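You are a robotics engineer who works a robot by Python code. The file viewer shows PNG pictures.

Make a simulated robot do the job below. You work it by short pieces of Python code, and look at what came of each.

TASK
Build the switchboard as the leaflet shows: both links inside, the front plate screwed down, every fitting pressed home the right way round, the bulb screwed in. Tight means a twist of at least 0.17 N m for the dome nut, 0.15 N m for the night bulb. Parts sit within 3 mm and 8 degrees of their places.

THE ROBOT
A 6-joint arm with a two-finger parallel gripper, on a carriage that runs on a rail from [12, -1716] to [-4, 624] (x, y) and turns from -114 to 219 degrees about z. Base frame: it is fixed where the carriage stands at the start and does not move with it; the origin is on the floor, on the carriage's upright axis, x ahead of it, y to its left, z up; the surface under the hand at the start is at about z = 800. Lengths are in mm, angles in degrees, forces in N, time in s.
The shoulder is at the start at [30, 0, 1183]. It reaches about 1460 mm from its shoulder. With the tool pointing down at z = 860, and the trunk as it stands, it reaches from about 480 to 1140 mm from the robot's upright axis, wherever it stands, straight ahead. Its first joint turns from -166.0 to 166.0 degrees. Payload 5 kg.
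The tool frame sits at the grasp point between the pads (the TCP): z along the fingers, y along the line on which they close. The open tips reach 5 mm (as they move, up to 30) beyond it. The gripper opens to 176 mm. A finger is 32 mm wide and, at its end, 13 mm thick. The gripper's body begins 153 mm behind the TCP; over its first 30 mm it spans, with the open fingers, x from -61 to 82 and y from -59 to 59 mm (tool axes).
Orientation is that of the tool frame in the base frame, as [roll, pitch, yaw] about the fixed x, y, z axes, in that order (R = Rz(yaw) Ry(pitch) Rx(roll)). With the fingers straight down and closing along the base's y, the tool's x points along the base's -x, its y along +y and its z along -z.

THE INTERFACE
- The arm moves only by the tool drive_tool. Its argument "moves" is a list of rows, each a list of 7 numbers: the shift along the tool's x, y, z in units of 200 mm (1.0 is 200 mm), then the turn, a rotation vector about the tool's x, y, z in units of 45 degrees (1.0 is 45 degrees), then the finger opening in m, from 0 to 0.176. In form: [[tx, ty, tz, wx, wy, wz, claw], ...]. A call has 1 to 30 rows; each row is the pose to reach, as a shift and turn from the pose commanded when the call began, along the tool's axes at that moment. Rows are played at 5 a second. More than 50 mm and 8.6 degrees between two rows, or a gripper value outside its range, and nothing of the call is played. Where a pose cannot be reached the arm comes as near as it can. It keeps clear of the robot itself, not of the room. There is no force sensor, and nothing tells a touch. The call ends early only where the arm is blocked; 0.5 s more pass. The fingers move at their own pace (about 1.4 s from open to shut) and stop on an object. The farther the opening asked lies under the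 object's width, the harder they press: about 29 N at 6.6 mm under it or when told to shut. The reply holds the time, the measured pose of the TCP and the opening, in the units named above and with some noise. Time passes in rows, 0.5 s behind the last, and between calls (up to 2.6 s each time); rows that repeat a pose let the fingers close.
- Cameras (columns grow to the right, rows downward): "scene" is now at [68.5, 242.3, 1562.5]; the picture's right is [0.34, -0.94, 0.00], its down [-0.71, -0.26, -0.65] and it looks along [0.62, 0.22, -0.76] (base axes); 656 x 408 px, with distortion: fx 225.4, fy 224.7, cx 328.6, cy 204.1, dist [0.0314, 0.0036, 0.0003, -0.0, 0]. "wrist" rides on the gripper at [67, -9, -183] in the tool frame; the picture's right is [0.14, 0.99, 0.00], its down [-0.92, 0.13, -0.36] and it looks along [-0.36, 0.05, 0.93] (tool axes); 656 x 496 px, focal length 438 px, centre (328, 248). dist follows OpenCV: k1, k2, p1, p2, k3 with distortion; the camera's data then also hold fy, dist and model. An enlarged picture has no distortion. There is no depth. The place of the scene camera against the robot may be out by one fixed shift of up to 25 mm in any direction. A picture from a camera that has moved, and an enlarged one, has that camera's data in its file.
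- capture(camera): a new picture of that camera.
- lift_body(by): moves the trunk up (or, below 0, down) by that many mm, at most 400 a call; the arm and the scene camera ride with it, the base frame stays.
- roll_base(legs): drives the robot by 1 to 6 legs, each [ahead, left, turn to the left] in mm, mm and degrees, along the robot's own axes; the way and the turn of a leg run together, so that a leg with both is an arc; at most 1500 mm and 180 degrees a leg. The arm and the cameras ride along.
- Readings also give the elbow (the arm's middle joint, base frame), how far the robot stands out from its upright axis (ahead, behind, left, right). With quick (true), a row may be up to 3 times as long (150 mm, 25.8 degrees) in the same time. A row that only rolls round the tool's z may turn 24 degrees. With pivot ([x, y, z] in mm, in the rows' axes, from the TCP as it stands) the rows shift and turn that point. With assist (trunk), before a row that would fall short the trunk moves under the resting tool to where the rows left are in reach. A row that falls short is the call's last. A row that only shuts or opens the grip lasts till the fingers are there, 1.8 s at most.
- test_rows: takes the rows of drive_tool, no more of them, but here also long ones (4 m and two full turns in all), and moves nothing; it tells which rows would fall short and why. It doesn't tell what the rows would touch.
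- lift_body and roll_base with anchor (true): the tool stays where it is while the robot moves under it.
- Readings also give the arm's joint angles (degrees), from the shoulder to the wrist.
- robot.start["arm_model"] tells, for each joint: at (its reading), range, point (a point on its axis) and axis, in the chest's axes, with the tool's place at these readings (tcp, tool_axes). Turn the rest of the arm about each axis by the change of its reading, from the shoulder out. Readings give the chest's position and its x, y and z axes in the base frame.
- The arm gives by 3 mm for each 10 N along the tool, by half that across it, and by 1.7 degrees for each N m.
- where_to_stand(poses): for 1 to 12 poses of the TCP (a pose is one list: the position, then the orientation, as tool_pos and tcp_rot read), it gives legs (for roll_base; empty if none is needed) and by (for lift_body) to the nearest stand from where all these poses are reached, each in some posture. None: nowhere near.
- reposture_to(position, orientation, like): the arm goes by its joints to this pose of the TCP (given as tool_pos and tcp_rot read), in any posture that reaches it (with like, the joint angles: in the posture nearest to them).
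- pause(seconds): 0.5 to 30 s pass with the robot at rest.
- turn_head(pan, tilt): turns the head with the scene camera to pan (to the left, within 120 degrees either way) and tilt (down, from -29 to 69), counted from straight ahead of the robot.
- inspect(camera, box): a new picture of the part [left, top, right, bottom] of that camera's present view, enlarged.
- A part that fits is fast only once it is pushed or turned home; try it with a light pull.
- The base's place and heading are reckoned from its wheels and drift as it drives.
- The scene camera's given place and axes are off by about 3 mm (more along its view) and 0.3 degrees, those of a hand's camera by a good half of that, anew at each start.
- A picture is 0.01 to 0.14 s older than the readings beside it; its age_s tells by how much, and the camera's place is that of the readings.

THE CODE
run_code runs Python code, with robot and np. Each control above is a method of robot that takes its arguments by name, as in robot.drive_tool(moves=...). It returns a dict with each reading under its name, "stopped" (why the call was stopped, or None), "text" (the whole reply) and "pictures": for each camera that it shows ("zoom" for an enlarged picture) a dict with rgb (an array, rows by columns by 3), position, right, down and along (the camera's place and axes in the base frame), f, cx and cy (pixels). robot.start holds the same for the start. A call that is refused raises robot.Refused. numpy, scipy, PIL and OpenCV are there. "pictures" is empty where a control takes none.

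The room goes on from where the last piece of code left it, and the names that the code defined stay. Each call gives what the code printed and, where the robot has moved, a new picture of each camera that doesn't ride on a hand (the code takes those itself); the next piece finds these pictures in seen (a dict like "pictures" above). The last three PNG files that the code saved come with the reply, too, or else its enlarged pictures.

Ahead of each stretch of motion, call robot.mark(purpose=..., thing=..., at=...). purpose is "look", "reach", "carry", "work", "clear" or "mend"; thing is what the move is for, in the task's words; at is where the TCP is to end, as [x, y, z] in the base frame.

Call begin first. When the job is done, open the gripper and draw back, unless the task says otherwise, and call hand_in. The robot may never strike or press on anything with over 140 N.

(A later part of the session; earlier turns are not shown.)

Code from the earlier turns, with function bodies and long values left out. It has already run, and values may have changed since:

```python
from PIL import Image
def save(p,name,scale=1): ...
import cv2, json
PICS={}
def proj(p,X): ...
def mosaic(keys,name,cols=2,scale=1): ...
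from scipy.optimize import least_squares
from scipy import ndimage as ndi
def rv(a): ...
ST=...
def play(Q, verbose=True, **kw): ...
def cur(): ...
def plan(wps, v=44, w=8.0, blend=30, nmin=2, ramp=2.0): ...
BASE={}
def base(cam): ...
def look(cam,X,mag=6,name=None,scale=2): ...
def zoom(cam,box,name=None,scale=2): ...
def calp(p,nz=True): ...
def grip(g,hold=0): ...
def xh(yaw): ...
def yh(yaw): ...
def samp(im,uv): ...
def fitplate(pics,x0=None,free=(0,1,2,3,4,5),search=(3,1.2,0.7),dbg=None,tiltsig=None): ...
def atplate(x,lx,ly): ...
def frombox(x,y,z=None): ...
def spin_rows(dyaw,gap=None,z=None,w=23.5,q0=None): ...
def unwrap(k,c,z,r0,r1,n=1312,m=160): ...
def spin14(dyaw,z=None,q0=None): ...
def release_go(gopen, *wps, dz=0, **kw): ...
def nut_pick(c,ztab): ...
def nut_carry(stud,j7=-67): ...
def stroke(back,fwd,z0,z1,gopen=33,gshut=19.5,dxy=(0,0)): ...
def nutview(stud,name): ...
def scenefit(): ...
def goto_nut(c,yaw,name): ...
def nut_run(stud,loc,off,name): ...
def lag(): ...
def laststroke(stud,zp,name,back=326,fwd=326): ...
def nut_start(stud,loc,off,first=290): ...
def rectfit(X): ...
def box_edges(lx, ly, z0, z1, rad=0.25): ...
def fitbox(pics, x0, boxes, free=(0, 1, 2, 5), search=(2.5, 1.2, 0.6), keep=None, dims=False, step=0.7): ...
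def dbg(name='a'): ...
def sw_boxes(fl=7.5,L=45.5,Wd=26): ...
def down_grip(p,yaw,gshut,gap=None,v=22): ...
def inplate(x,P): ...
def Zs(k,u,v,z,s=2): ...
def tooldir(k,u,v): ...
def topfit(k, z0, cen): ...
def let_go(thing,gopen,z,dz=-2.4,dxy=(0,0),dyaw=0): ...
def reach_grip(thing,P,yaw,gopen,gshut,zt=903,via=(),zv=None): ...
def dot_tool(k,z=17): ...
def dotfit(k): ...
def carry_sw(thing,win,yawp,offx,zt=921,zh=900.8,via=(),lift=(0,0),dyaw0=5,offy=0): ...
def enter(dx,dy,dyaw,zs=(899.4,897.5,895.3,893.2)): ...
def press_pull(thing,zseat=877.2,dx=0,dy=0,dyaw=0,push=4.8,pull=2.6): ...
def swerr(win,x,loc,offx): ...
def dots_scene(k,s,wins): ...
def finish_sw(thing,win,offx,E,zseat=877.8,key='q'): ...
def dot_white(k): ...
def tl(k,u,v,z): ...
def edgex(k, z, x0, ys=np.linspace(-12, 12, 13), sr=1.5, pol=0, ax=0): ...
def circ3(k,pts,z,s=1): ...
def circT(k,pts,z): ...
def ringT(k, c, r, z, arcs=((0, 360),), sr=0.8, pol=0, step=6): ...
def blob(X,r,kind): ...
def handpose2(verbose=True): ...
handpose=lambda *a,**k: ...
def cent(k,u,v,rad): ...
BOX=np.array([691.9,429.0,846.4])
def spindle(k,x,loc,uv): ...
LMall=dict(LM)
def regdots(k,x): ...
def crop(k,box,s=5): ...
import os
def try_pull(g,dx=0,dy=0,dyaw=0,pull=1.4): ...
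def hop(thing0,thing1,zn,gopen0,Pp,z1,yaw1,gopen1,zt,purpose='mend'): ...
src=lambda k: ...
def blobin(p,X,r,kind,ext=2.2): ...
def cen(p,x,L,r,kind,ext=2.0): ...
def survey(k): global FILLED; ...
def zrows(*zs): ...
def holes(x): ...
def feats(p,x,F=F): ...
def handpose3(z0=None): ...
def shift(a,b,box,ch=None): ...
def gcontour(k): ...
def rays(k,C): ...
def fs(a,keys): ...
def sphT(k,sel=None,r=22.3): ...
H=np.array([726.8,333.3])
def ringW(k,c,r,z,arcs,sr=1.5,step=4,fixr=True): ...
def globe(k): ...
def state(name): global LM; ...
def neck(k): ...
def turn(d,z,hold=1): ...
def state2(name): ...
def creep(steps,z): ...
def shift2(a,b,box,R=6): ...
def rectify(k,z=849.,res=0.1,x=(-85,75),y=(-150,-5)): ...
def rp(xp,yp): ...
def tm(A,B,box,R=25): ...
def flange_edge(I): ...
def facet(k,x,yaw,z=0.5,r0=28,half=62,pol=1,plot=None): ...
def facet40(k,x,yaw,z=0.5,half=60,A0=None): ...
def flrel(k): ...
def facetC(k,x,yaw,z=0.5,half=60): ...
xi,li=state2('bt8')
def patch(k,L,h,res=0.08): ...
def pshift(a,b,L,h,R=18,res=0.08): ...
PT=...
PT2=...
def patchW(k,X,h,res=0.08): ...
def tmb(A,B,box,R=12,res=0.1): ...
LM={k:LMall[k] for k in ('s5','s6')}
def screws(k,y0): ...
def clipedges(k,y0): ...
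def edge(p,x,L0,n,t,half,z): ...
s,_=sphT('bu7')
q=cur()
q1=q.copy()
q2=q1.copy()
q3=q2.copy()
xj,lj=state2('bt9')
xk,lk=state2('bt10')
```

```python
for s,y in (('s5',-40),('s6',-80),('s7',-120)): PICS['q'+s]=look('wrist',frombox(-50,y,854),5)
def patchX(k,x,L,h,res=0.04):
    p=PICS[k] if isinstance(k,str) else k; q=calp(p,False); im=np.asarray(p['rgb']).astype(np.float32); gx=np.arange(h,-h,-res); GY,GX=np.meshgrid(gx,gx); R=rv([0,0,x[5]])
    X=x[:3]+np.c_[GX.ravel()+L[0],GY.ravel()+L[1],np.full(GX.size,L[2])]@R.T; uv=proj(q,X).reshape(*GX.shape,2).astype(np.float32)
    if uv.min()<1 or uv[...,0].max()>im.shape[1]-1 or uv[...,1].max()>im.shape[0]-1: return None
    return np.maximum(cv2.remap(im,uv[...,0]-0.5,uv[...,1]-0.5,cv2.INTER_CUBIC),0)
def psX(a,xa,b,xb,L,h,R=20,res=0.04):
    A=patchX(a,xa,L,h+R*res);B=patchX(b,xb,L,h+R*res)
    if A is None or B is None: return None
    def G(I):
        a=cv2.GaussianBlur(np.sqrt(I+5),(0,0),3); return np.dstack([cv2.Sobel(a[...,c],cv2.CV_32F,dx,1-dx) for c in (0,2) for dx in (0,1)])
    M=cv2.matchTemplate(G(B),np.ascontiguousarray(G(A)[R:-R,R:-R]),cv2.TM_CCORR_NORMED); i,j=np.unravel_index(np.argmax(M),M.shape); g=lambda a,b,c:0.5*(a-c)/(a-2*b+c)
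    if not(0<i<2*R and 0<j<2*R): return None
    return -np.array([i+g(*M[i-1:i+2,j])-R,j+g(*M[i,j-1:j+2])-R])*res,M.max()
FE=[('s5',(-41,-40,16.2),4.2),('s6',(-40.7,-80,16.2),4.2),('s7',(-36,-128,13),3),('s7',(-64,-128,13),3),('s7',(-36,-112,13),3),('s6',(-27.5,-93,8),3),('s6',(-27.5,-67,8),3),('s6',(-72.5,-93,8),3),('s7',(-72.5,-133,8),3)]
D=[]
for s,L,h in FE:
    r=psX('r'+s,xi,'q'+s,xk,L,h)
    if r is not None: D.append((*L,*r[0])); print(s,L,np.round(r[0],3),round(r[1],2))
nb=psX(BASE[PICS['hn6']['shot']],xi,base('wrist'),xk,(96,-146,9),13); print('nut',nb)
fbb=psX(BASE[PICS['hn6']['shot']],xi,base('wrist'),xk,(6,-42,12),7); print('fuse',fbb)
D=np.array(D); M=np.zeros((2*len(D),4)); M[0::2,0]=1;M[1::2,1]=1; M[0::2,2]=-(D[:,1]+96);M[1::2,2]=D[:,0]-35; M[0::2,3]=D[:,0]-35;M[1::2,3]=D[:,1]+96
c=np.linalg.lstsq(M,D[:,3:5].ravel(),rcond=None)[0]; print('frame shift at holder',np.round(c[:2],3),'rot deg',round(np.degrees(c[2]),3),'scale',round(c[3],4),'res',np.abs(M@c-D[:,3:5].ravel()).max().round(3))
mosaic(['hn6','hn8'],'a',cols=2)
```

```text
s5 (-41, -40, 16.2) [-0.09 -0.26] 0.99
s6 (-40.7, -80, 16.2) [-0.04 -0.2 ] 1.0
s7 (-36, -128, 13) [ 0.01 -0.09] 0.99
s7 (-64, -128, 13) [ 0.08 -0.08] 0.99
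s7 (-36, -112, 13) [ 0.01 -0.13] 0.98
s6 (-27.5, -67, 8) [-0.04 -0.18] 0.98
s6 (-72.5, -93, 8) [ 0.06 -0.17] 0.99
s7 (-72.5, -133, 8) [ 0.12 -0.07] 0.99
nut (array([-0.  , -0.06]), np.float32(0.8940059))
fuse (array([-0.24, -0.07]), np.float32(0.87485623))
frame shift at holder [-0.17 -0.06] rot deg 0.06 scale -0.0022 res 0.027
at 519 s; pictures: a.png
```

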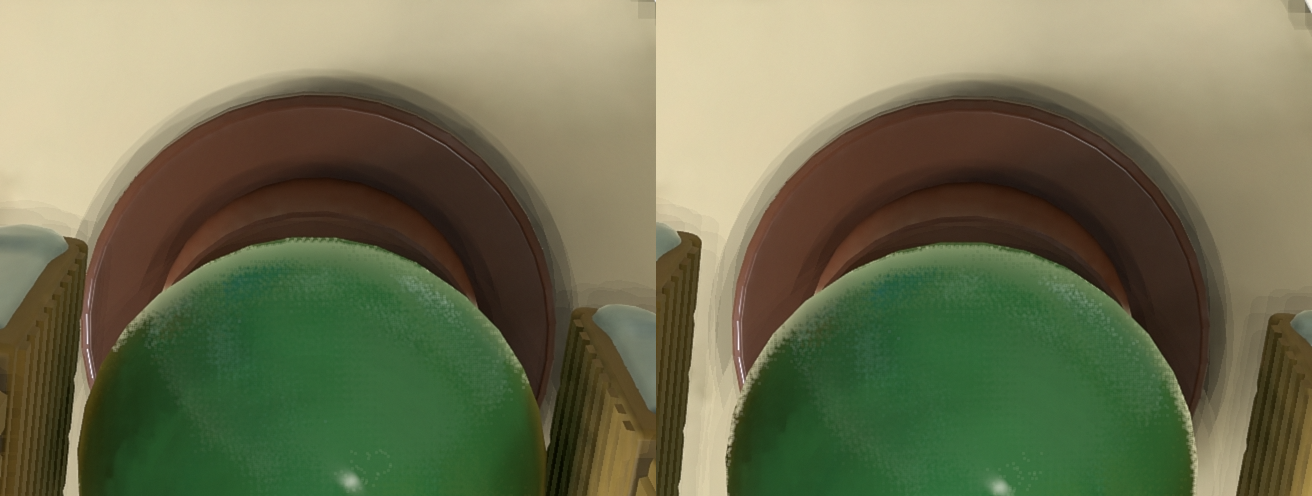

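```python
q=cur(); robot.mark(purpose='mend',thing='lamp holder',at=[float(q[0]),float(q[1]),882.4])
Q=[[q[0],q[1],q[2],q[3],41.0]]+[[q[0],q[1],z,q[3],41.0] for z in (920,925.5,930.6,930.6)]
play(Q); xl,ll=state2('bt11'); save(PICS['bt11'],'a.png',2)
play([[q[0],q[1],z,q[3],41.0] for z in (927,922,918.6,917.0)]+[[q[0],q[1],917.0,q[3],47.0]])
def survey_holder(tag):
    global LM
    LM={k:LMall[k] for k in ('s5','s6')}; x,l=state2(tag)
    look('wrist',ST['p']+[0,0,-58]+12*xh(ST['yaw']),5,tag+'f'); os.remove(tag+'f.png')
    P={s:look('wrist',frombox(-50,y,854),5) for s,y in (('s5',-40),('s6',-80),('s7',-120))}
    x=x.copy()
    for it in range(3):
        D=np.array([(*L,*r[0]) for s,L,h in FE if (r:=psX('r'+s,xi,P[s],x,L,h)) is not None and r[1]>0.9])
        M=np.zeros((2*len(D),4)); M[0::2,0]=1;M[1::2,1]=1; M[0::2,2]=-D[:,1];M[1::2,2]=D[:,0]; cam=inplate(x,calp(P['s6'],False)['position'])
        M[0::2,3]=(D[:,0]-cam[0])/(cam[2]-D[:,2]);M[1::2,3]=(D[:,1]-cam[1])/(cam[2]-D[:,2])
        c=np.linalg.lstsq(M,D[:,3:5].ravel(),rcond=None)[0]; x[:2]+=c[:2]; x[5]+=np.degrees(c[2]); x[2]+=c[3]
    print('registered',x,len(D),np.abs(D[:,3:5]).max().round(3)); facetC(tag+'f',x,ST['yaw'],z=0.7); return x
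xm=survey_holder('bt12'); flrel('bt12')
look('wrist',ST['p']+[0,0,-22],3.6,'bu8'); s,_=sphT('bu8'); print(s); os.remove('bu8.png')
```

```text
t 520.7 cmd [727.34 333.93 930.6  141.1   41.  ] err [-0.94 -0.33  2.  ] rot [-0.09  0.2  -0.2 ] gap 44.4 j7 34.4 
neck 889.0
plate as seen [692.83 429.44 846.6    0.     0.     0.21] 92 0.026 | TCP on plate [ 34.16 -95.64  84.  ] | marks ['s5', 's6'] [-0.1  -0.23 -0.09 -0.17]
t 522.0 cmd [727.34 333.93 917.   141.1   47.  ] err [ 0.86 -0.53  1.2 ] rot [-0.05 -0.22  0.  ] gap 47.3 j7 34.0 
neck 875.9
plate as seen [691.46 429.04 846.06   0.     0.     0.23] 88 0.011 | TCP on plate [ 35.49 -95.25  70.94] | marks ['s5', 's6'] [0.09 0.13 0.03 0.07]
registered [691.64 429.22 846.7    0.     0.     0.19] 7 0.033
bt12f 480 [ 0.51 -0.18 28.15 -0.32] 0.016
bt12 flange rel [0.16 0.1 ]
[ 0.08 -0.47 14.77]
at 522 s; pictures: scene, a.png
```

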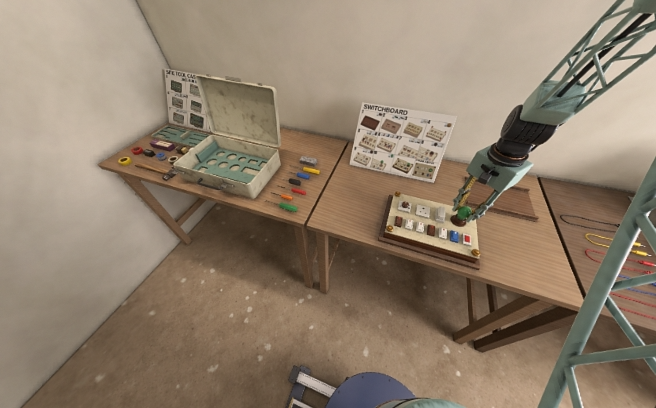

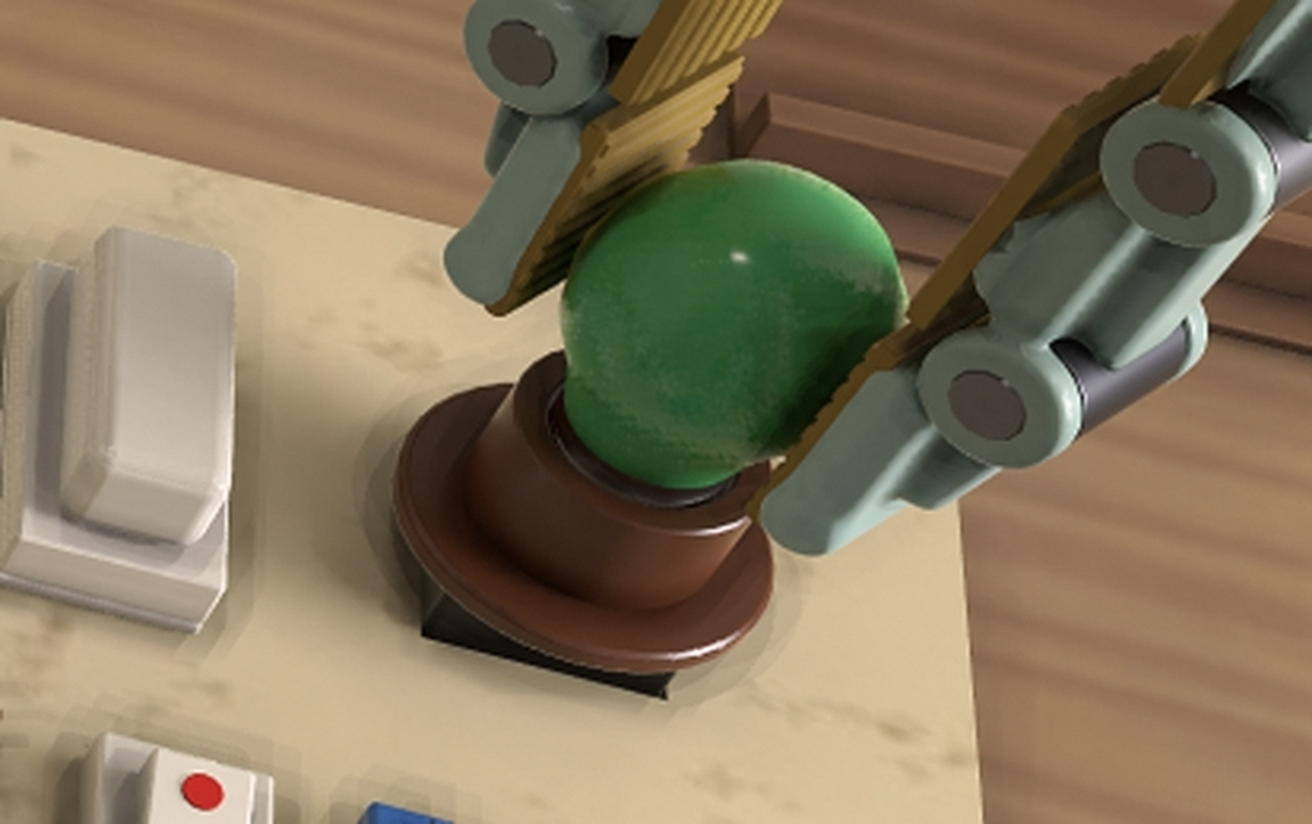

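```python
zrows(912.5,904,894.5,887,882.5,878.5,874.5,871.3,871.3)
xn,ln=state2('bt13'); flrel('bt13')
look('wrist',frombox(35,-96,848)+12*xh(ST['yaw']),4.2,'hn9'); facetC('hn9',xn,ST['yaw'],z=0.7,half=45); os.remove('hn9.png')
save(PICS['bt13'],'a.png',2)
for nm,bx in (('flange',(190,300,300,366)),('rim',(255,255,330,300)),('carrier',(20,110,125,300))): print(nm,shift2('bt12','bt13',bx),shift2('bt7','bt13',bx))
```

```text
t 524.8 cmd [727.34 333.93 871.3  141.1   47.  ] err [ 0.26 -0.43 10.  ] rot [-0.2  -0.09 -0.2 ] gap 48.5 j7 34.5 
neck 875.95
plate as seen [691.35 429.46 837.36   0.     0.     0.32] 67 0.025 | TCP on plate [ 35.46 -95.72  33.94] | marks ['s6'] [-0.03 -0.06]
bt13 flange rel [ 0.15 -0.06]
hn9 360 [ 0.53 -0.32 28.19 -0.46] 0.008
flange [-0.13 -0.03] [-0.94 -1.26]
rim [-1.46 -0.3 ] [-0.07 -0.45]
carrier [-1.32 -0.4 ] [-0.06 -0.68]
at 525 s; pictures: scene, a.png
```

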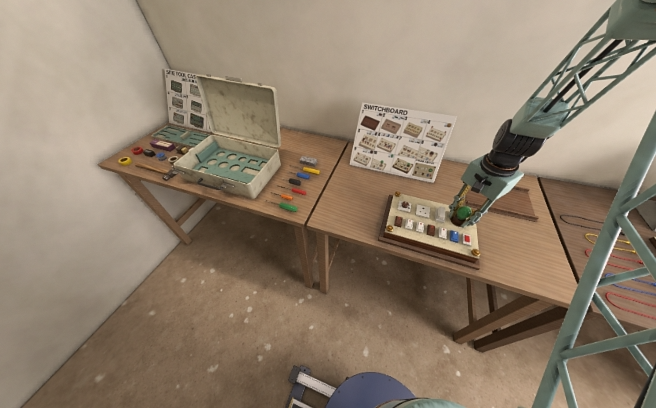

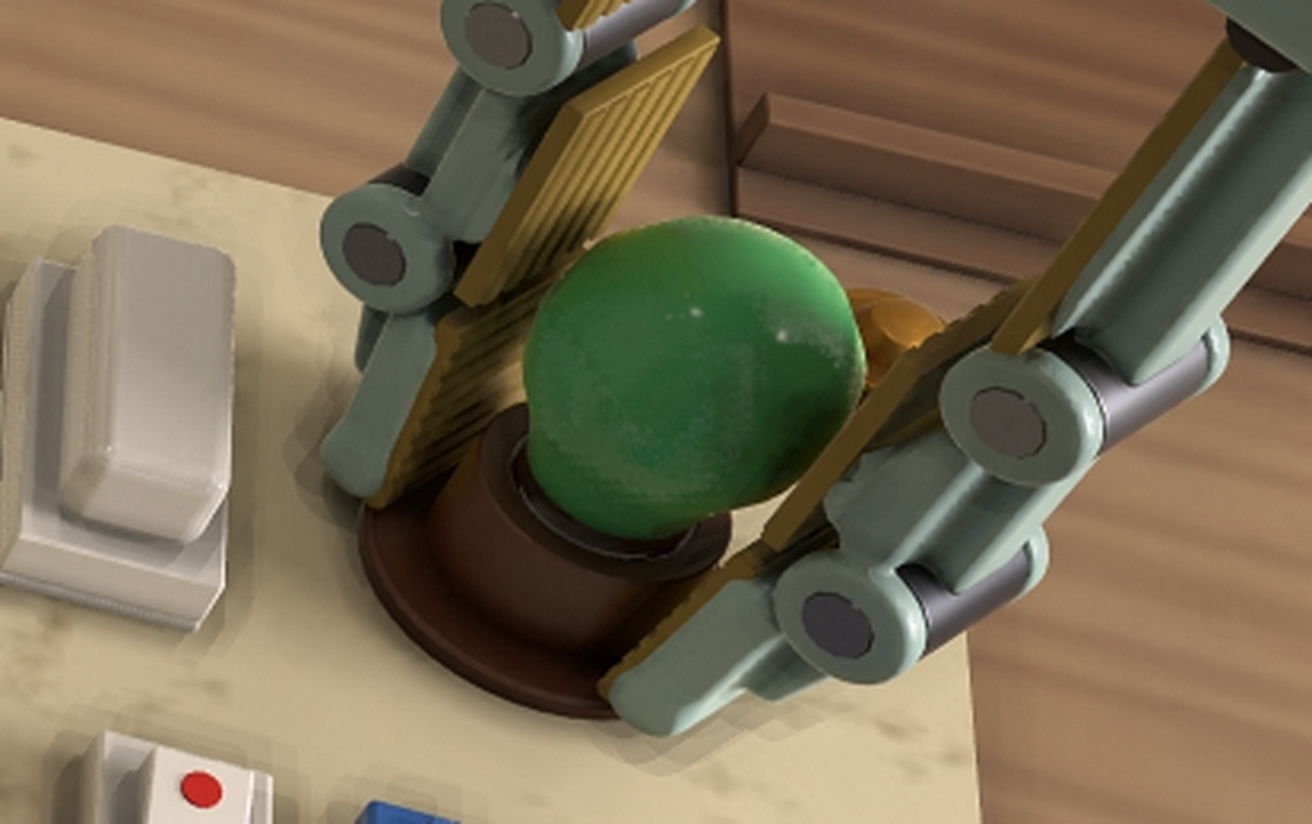

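```python
q=cur(); q[0]-=0.3; q[1]-=0.2
robot.mark(purpose='mend',thing='lamp holder',at=[float(q[0]),float(q[1]),879.3])
play([[q[0],q[1],877,q[3],47],[q[0],q[1],882.8,q[3],47],[q[0],q[1],882.8,q[3],61],[q[0],q[1],880.5,q[3],61],[q[0],q[1],879.3,q[3],61]])
xo,lo=state2('bt14'); flrel('bt14')
look('wrist',frombox(35,-96,848)+8*xh(ST['yaw']),3.4,'hn10'); facetC('hn10',xo,ST['yaw'],z=0.7,half=50)
save(PICS['bt14'],'a.png',2)
```

```text
t 526.4 cmd [727.04 333.73 879.3  141.1   61.  ] err [-0.04 -1.33  0.9 ] rot [-0.2  -0.09 -0.2 ] gap 61.6 j7 34.4 
neck 875.8
plate as seen [691.79 430.05 846.69   0.     0.     0.32] 71 0.031 | TCP on plate [ 34.72 -96.51  32.61] | marks ['s6'] [-0.03 -0.06]
bt14 flange rel [ 0.18 -0.02]
hn10 400 [ 0.58 -0.36 28.24 -0.46] 0.013
at 526 s; pictures: scene, hn10.png, a.png
```

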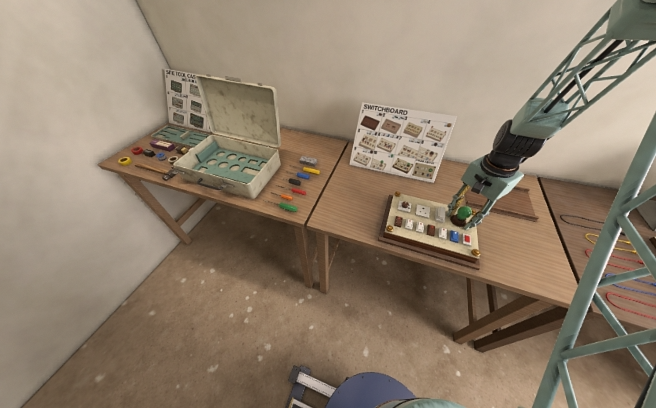

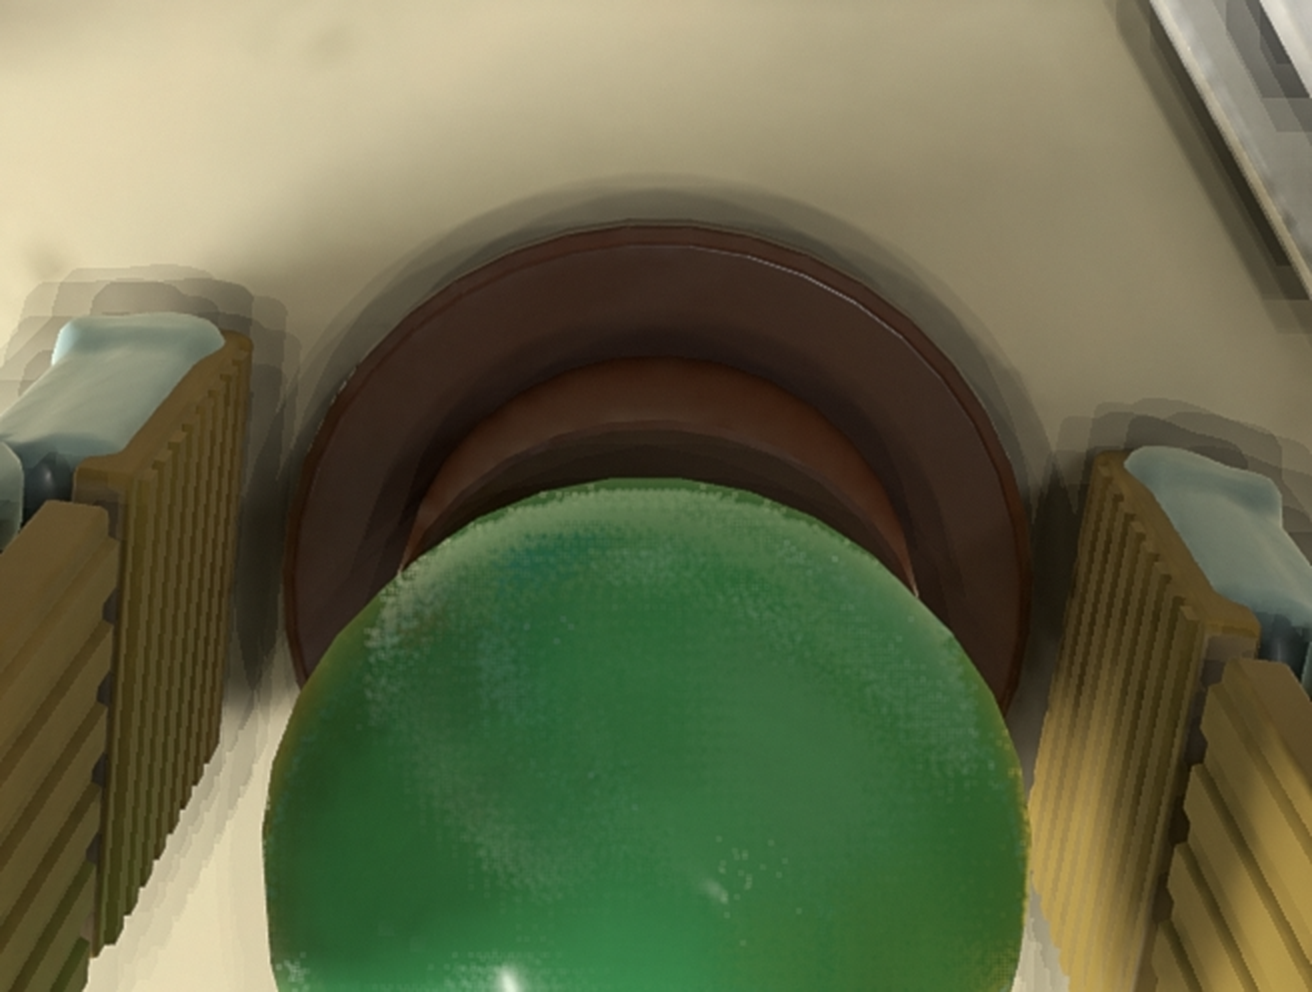

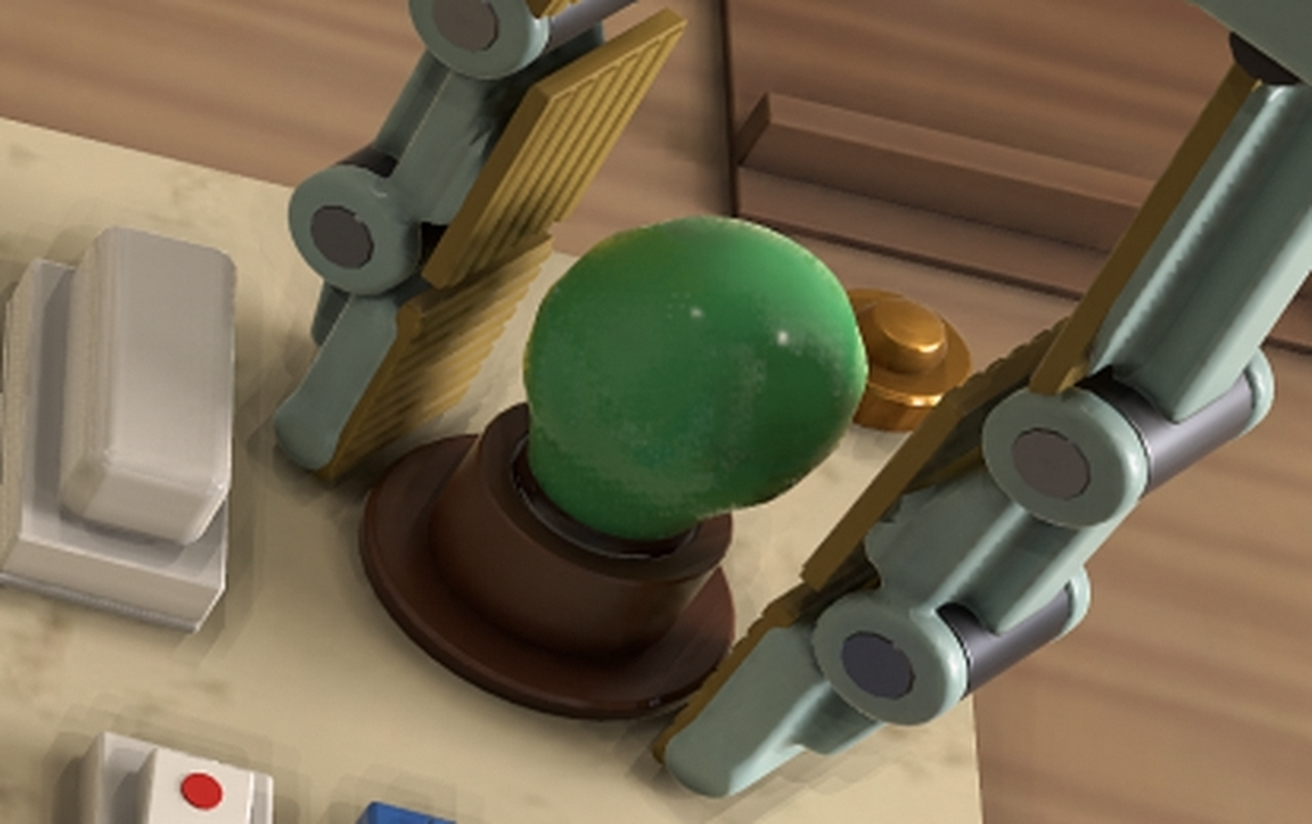

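```python
pts={'padL top':(250,352),'padL bot':(219,740),'padR top':(1096,466),'padR bot':(1042,740),'flL':(290,520),'flL2':(284,570),'flR':(1030,560),'flR2':(1029,620)}
for k,(u,v) in pts.items(): print(k,np.round(tl('hn10',u,v,30.0),2))
c,r,e=ringT('hn10',(0,0),28,lo[2]-2.5,arcs=((-100,100),),sr=1.3,step=3); print(c,r,e)
```

```text
padL top [ 14.62 -31.09  30.  ]
padL bot [-15.52 -30.96  30.  ]
padR top [14.62 31.12 30.  ]
padR bot [-6.98 31.   30.  ]
flL [  2.47 -27.12  30.  ]
flL2 [ -1.43 -27.23  30.  ]
flR [ 6.89 27.59 30.  ]
flR2 [ 2.29 28.34 30.  ]
[0.04 0.61] 27.9 0.029
at 526 s; pictures: none, as the robot has not moved
```

```python
q=cur(); q[:2]+=0.5*yh(q[3])[:2]; q1=q.copy(); q1[4]=52.8
play([q,q1])
xp_,lp=state2('bt15'); print('hand rise',lp[2]-lo[2])
for nm,bx in (('flange',(190,300,300,366)),('rim',(255,255,330,300)),('globe',(290,105,420,135)),('carrier',(20,110,125,300))): print(nm,shift2('bt14','bt15',bx))
look('wrist',frombox(35,-96,848)+8*xh(ST['yaw']),3.4,'hn11'); facetC('hn11',xp_,ST['yaw'],z=0.7,half=50); os.remove('hn11.png')
save(PICS['bt15'],'a.png',2)
```

```text
t 527.0 cmd [727.36 334.12 879.3  141.1   52.8 ] err [-0.16 -0.12  0.8 ] rot [-0.28 -0.03 -0.2 ] gap 55.0 j7 34.7 
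neck 876.0
plate as seen [692.16 429.56 846.25   0.     0.     0.35] 69 0.029 | TCP on plate [ 34.61 -95.66  33.05] | marks ['s6'] [-0.05 -0.12]
hand rise 0.4355055053669048
flange [-1.48 -1.03]
rim [-1.94 -1.28]
globe [-1.33 -0.73]
carrier [-1.38 -0.76]
hn11 400 [ 0.55 -0.4  28.24 -0.31] 0.014
at 527 s; pictures: scene, a.png
```

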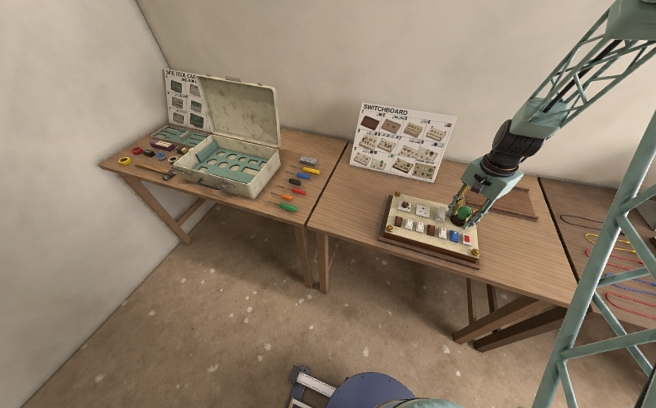

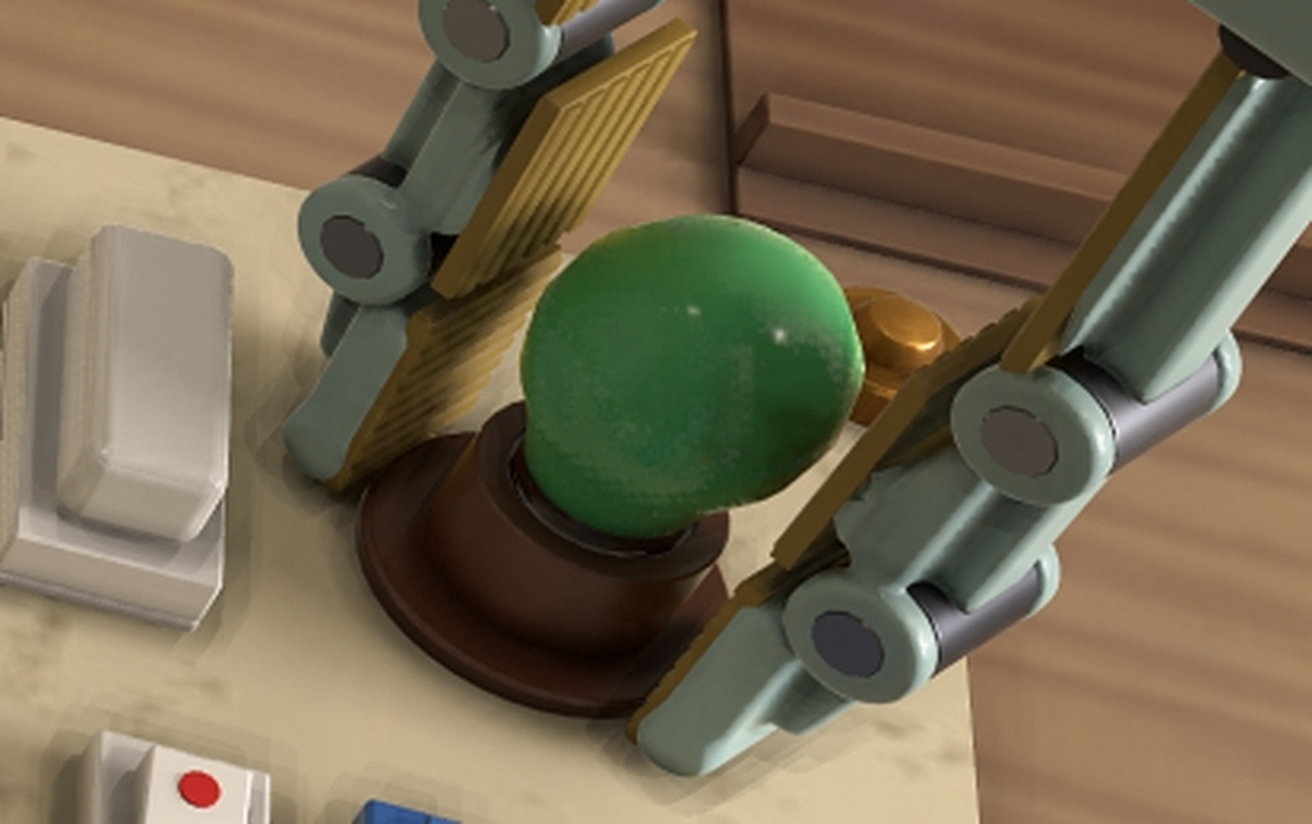

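```python
def bg(a,b): return [shift2(a,b,bx) for bx in ((20,10,130,50),(560,300,640,400),(362,30,400,75))]
for a,b in (('bt14','bt15'),('bt13','bt14'),('bt12','bt13'),('bt8','bt9'),('bt9','bt10'),('bu1s','bu2s'),('bu2s','bu3s'),('bu3s','bu4s')):
    print(a,b,'carrier',shift2(a,b,(20,110,125,300)),'s5',shift2(a,b,(60,372,130,404)),'bg',bg(a,b),PICS[a]['position'],PICS[b]['position'])
print(bg('t3a','t3b'),shift2('t3a','t3b',(30,50,150,260)),shift2('t3a','t3b',(590,20,648,110)))
```

```text
bt14 bt15 carrier [-1.38 -0.76] s5 [-1.22 -0.89] bg [array([-0.07,  0.05]), array([-0.02,  0.01]), array([-0.44, -0.01])] [  65.6  637.7 1562.5] [  65.3  637.8 1562.5]
bt13 bt14 carrier [0.13 0.25] s5 [0.09 0.62] bg [array([ 0.5 , -0.04]), array([0.62, 0.16]), array([ 0.58, -0.09])] [  64.2  637.9 1562.5] [  65.6  637.7 1562.5]
bt12 bt13 carrier [-1.32 -0.4 ] s5 [-0.94 -0.94] bg [array([-0.29,  0.24]), array([-0.62, -0.  ]), array([-0.96,  0.11])] [  65.4  637.8 1562.5] [  64.2  637.9 1562.5]
bt8 bt9 carrier [-0.75 -0.3 ] s5 [-0.68 -0.23] bg [array([-0.06, -0.19]), array([ 0.14, -0.2 ]), array([-0.19, -0.03])] [  65.   637.8 1562.5] [  65.2  637.7 1562.5]
bt9 bt10 carrier [1.18 0.16] s5 [1.13 0.19] bg [array([ 0.44, -0.05]), array([0.26, 0.07]), array([1.91, 0.01])] [  65.2  637.7 1562.5] [  65.2  637.8 1562.5]
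bu1s bu2s carrier [0.49 0.27] s5 [0.5  0.25] bg [array([-0.23,  0.05]), array([0.1 , 0.19]), array([ 0.43, -0.35])] [  65.3  637.8 1562.5] [  65.4  637.8 1562.5]
bu2s bu3s carrier [-0.91 -0.29] s5 [-0.75 -0.43] bg [array([-1.35,  0.05]), array([-0.34,  0.25]), array([-0.41,  0.31])] [  65.4  637.8 1562.5] [  65.2  637.8 1562.6]
bu3s bu4s carrier [-0.34 -0.3 ] s5 [-0.29 -0.17] bg [array([ 0.42, -0.22]), array([ 0.05, -0.31]), array([-1.75, -6.  ])] [  65.2  637.8 1562.6] [  65.4  637.7 1562.5]
[array([-1.29,  0.04]), array([-0.33,  0.05]), array([6. , 3.5])] [-0.85 -0.15] [-5.06 -1.1 ]
at 527 s; pictures: none, as the robot has not moved
```

```python
zrows(880.3,880.8)
xq,lq=state2('bt16'); print('hand rise',lq[2]-lp[2])
for nm,bx in (('flange',(190,300,300,366)),('globe',(290,105,420,135)),('carrier',(20,110,125,300))): print(nm,shift2('bt15','bt16',bx))
save(PICS['bt16'],'a.png',1)
```

```text
t 527.5 cmd [727.36 334.12 880.8  141.1   52.8 ] err [-0.16 -0.12 -0.6 ] rot [-0.2  -0.09 -0.2 ] gap 55.0 j7 34.7 
neck 876.45
plate as seen [692.15 429.56 847.76   0.     0.     0.36] 68 0.026 | TCP on plate [ 34.62 -95.66  33.04] | marks ['s6'] [-0.05 -0.13]
hand rise -0.0056423624046075815
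flange [0.68 0.01]
globe [ 0.89 -0.05]
carrier [ 0.39 -0.12]
at 528 s; pictures: scene, a.png
```

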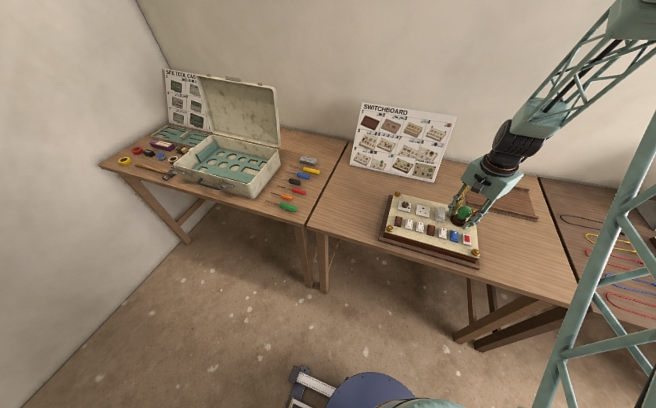

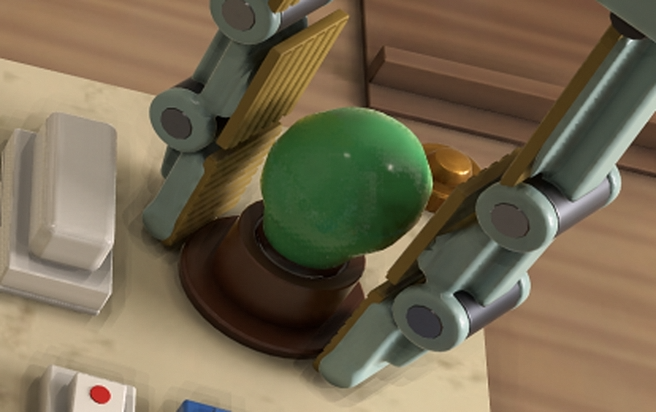

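```python
q=cur(); E=[670.,q[1],1040.]
robot.mark(purpose='clear',thing='lamp holder',at=[float(a) for a in E])
q1=q.copy(); q1[2]=879.4; q2=q1.copy(); q2[4]=66
old=dict(ST); ST['p']=q2[:3].copy(); ST['gap']=66
Q=plan([[q[0],q[1],1000,q[3],66],[*E,q[3],80]],v=36,blend=30,ramp=3); ST.update(old)
play(np.vstack([q1,q2,Q]))
PICS['end1']=look('scene',[H[0],H[1],890],12); print('neck',neck('end1'))
for ref in ('bt8','bt1','bt14','bu1s'):
    print(ref,[ (nm,shift2(ref,'end1',bx).tolist()) for nm,bx in (('flange',(190,300,330,366)),('carrier',(20,110,125,300)),('s5',(60,372,130,404)))])
flrel('end1')
look('scene',frombox(0,0,860),5.2,'a'); save(PICS['end1'],'b.png',2); save(base('wrist'),'c.png',2)
```

```text
t 530.9 cmd [ 670.    334.12 1040.    141.1    80.  ] err [ 0.7  -0.42  1.7 ] rot [-0.01  0.14 -0.1 ] gap 79.5 j7 33.4 
neck 876.25
bt8 [('flange', [-1.1, -1.14]), ('carrier', [-1.17, -1.18]), ('s5', [-0.97, -0.95])]
bt1 [('flange', [-1.14, -1.24]), ('carrier', [-1.28, -1.08]), ('s5', [-1.11, -0.91])]
bt14 [('flange', [-6.0, -4.25]), ('carrier', [-0.54, -1.26]), ('s5', [-0.72, -0.93])]
bu1s [('flange', [-1.42, -1.32]), ('carrier', [-1.43, -1.05]), ('s5', [-1.09, -1.05])]
end1 flange rel [ 0.06 -0.03]
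at 531 s; pictures: scene, a.png, b.png, c.png
```

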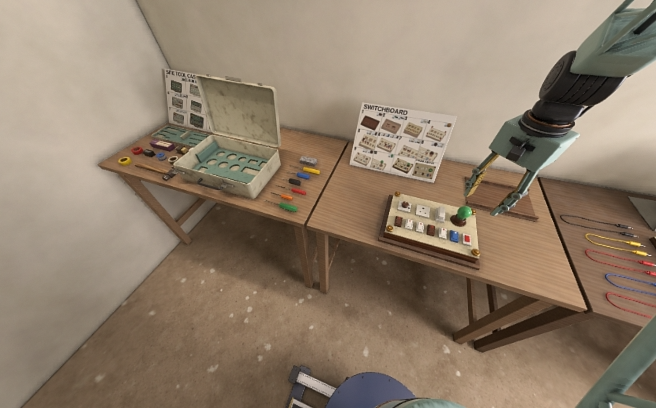

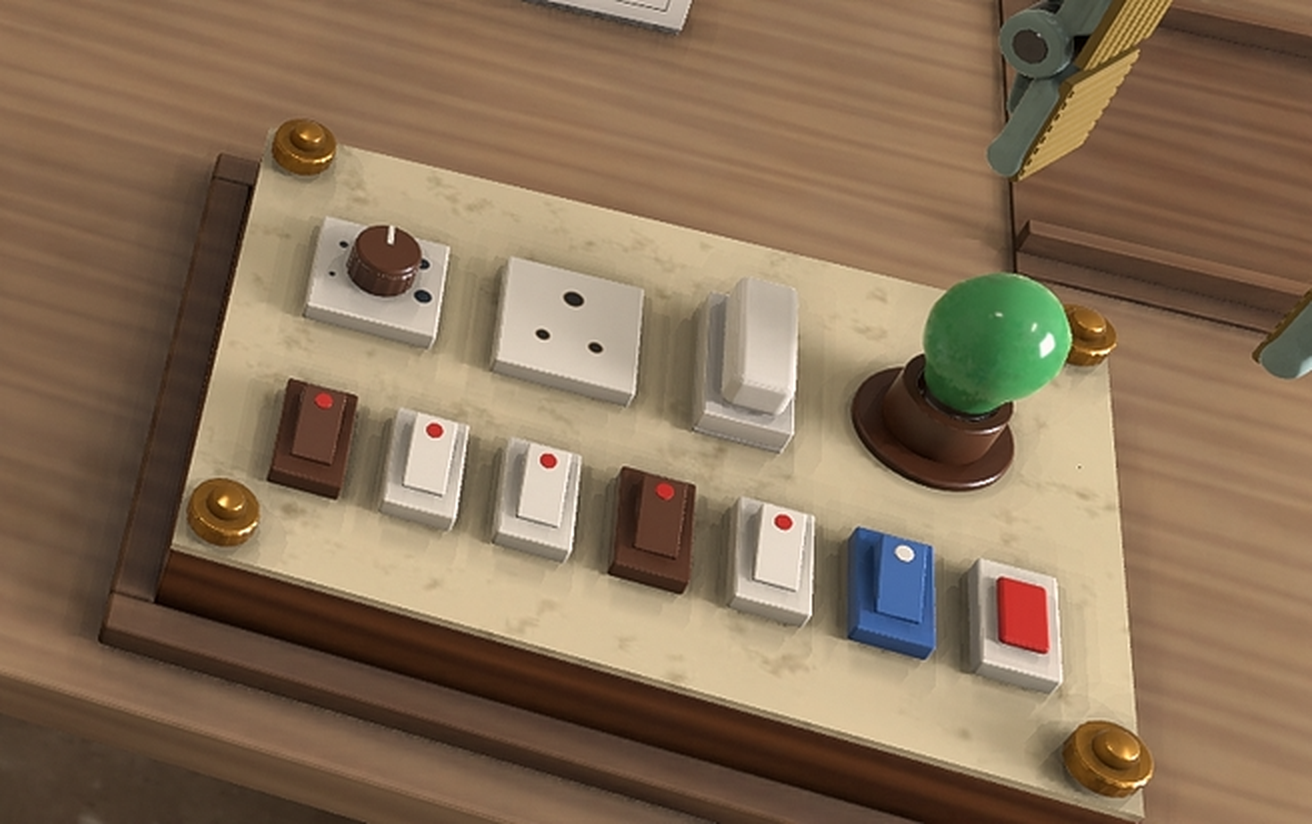

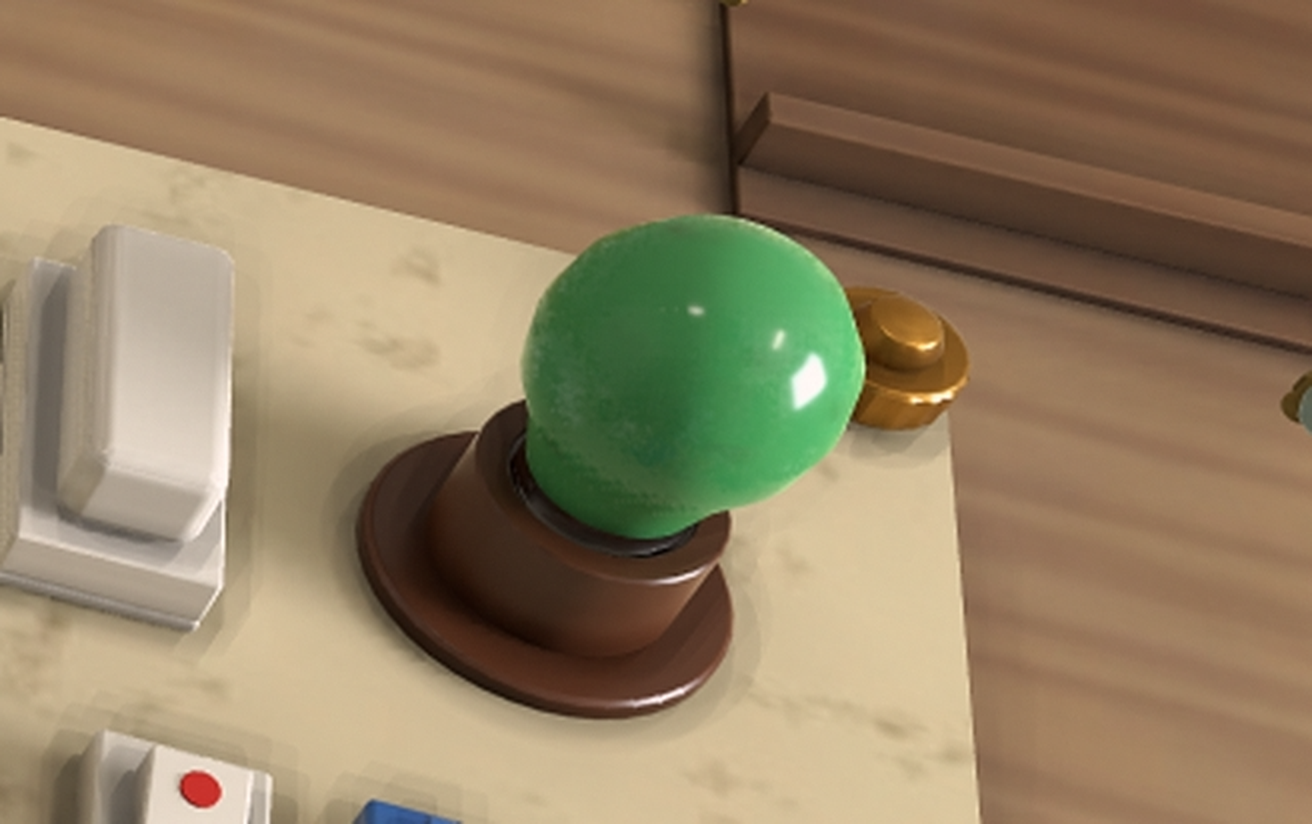

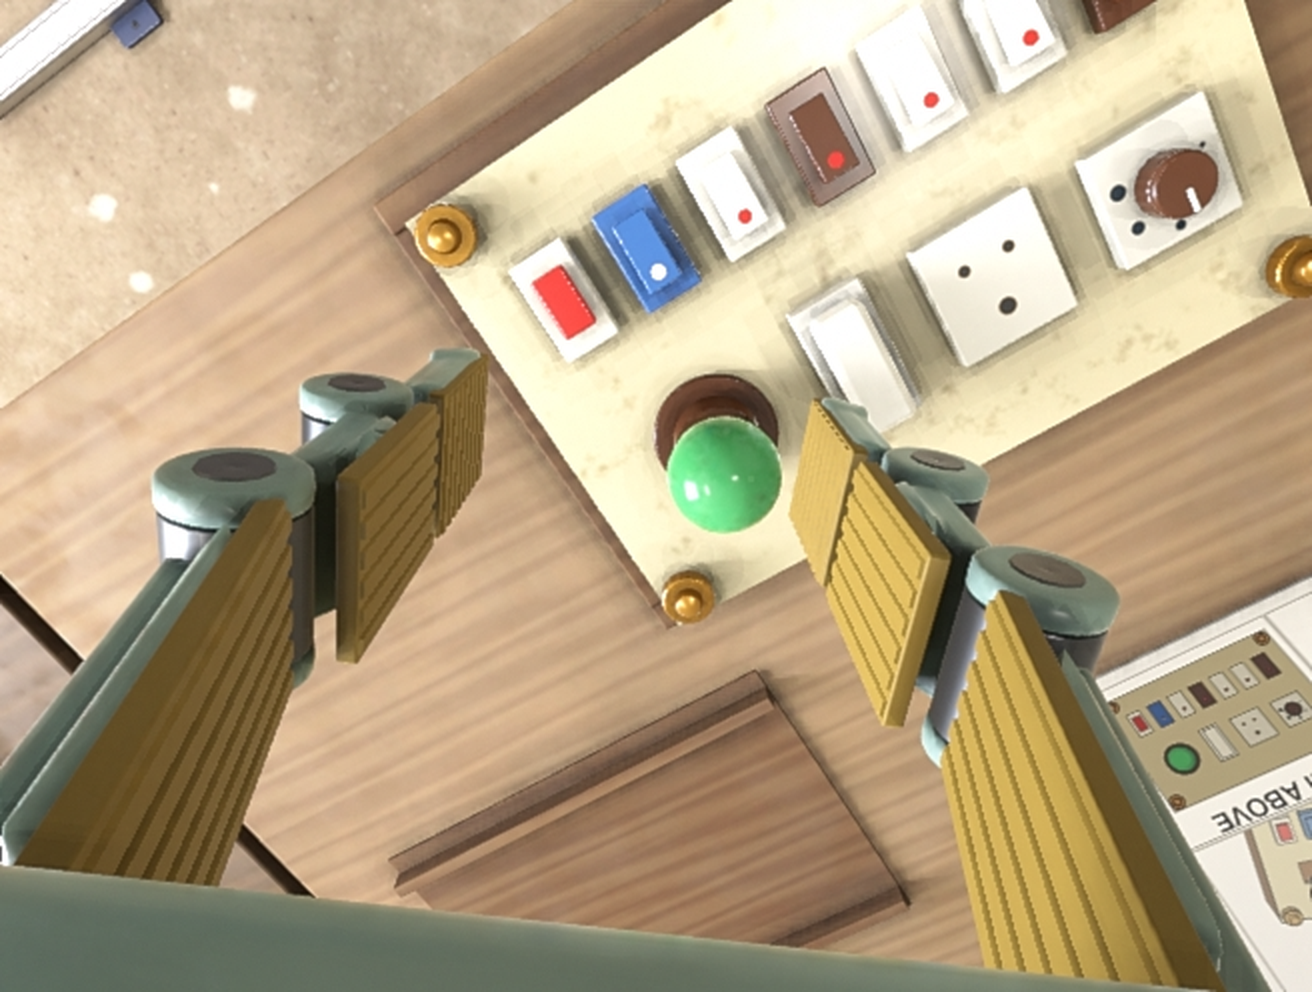

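```python
look('scene',frombox(35,108,868),12,'e1'); look('scene',frombox(35,-28,868),12,'e4'); look('scene',frombox(-50,-60,860),12,'e5')
for f in ('e1','e4','e5'): os.remove(f+'.png')
PT3={**PT,**PT2,'s6':((-41,-80,16),(4.5,4.5)),'s7':((-36,-112,13),(4,4))}
for a,b in (('knz','e1'),('fin4','e4'),('fin5','e5')):
    print(a,b,{k:tuple(v.tolist()) for k,(L,h) in PT3.items() if k in('s1','s3','s4','s5','s6','s7','rg1','mark','soE','soa','fbL','fcN') and (v:=pshift(a,b,L,h)) is not None})
z=zoom('wrist',[536,300,656,420]); im=Image.fromarray(np.asarray(z['rgb']).astype(np.uint8)).rotate(155,Image.BICUBIC); 
top=np.clip(patchW('a',[*BOX[:2],855],(125,175),0.4),0,255)
mosaic([np.asarray(im),top],'a',cols=2)
mosaic(['s0',base('scene')['rgb']],'b',cols=2)
```

```text
knz e1 {'s1': (0.03, 0.33), 'rg1': (0.12, 0.49), 'mark': (0.1, 0.49), 'soE': (0.28, 0.5), 'soa': (0.28, 0.48)}
fin4 e4 {'s3': (0.2, 0.33), 'soE': (0.25, 0.42), 'soa': (0.25, 0.41), 'fbL': (0.28, 0.4), 'fcN': (0.32, 0.37)}
fin5 e5 {'s5': (0.31, 0.37), 'fbL': (0.24, 0.42), 's6': (0.37, 0.34), 's7': (0.38, 0.33)}
at 531 s; pictures: a.png, b.png
```

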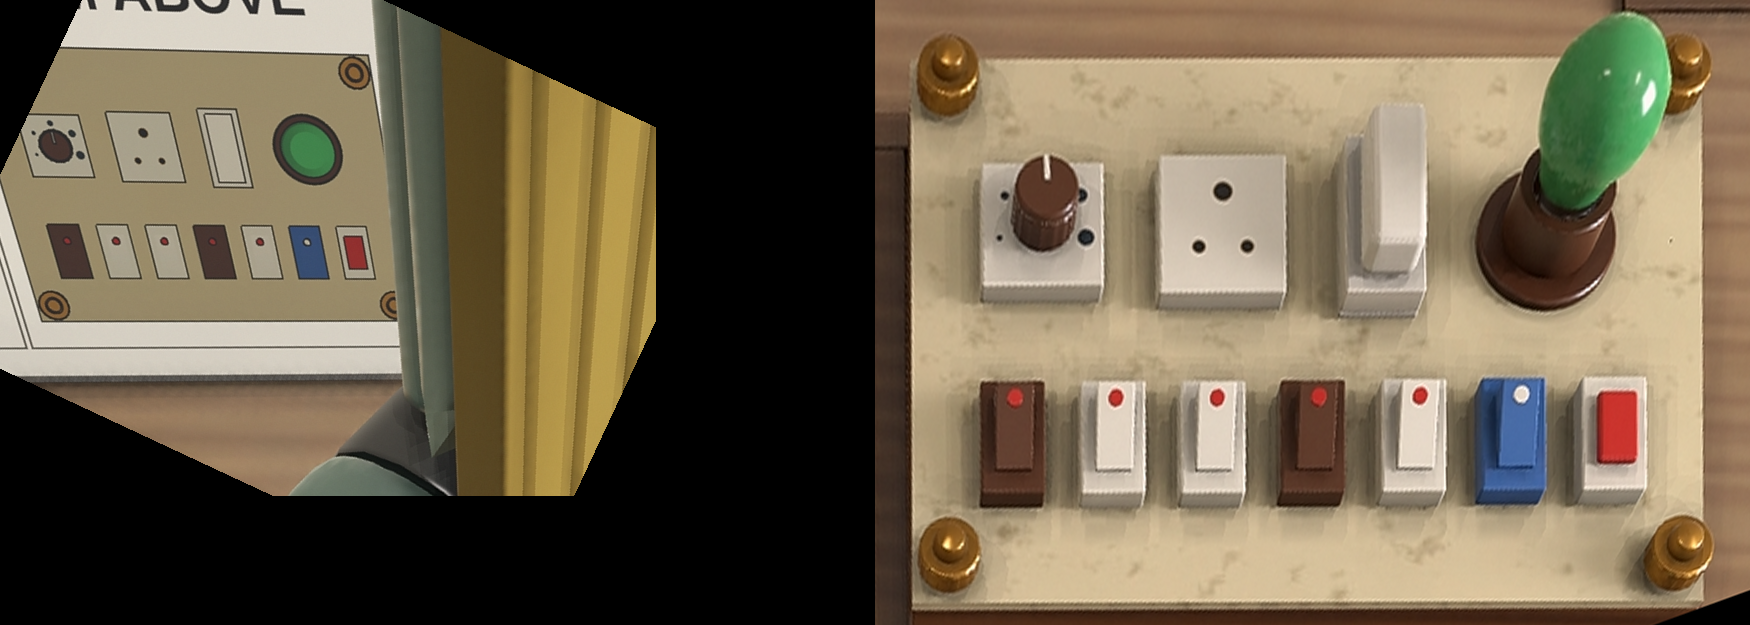

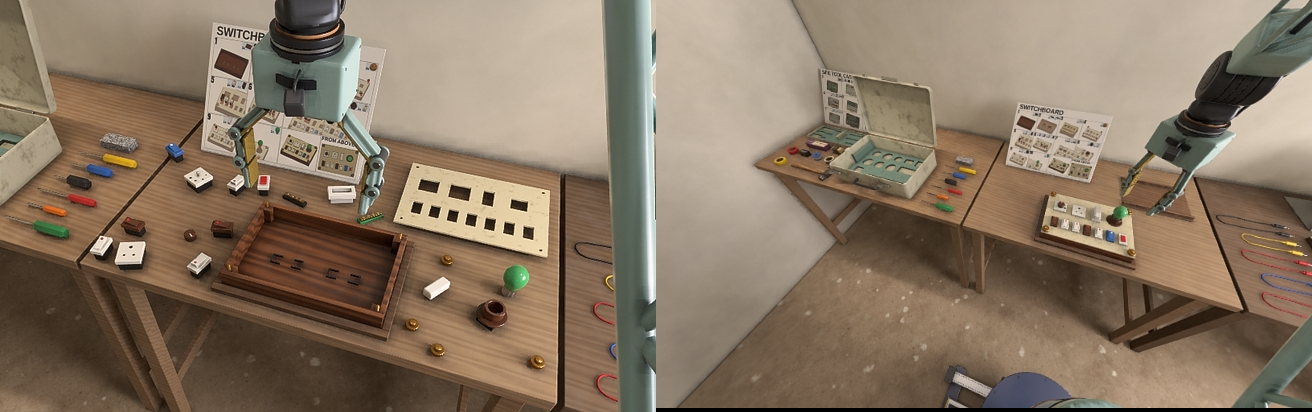

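Request:
hand_in()

```text
Handed in.
```

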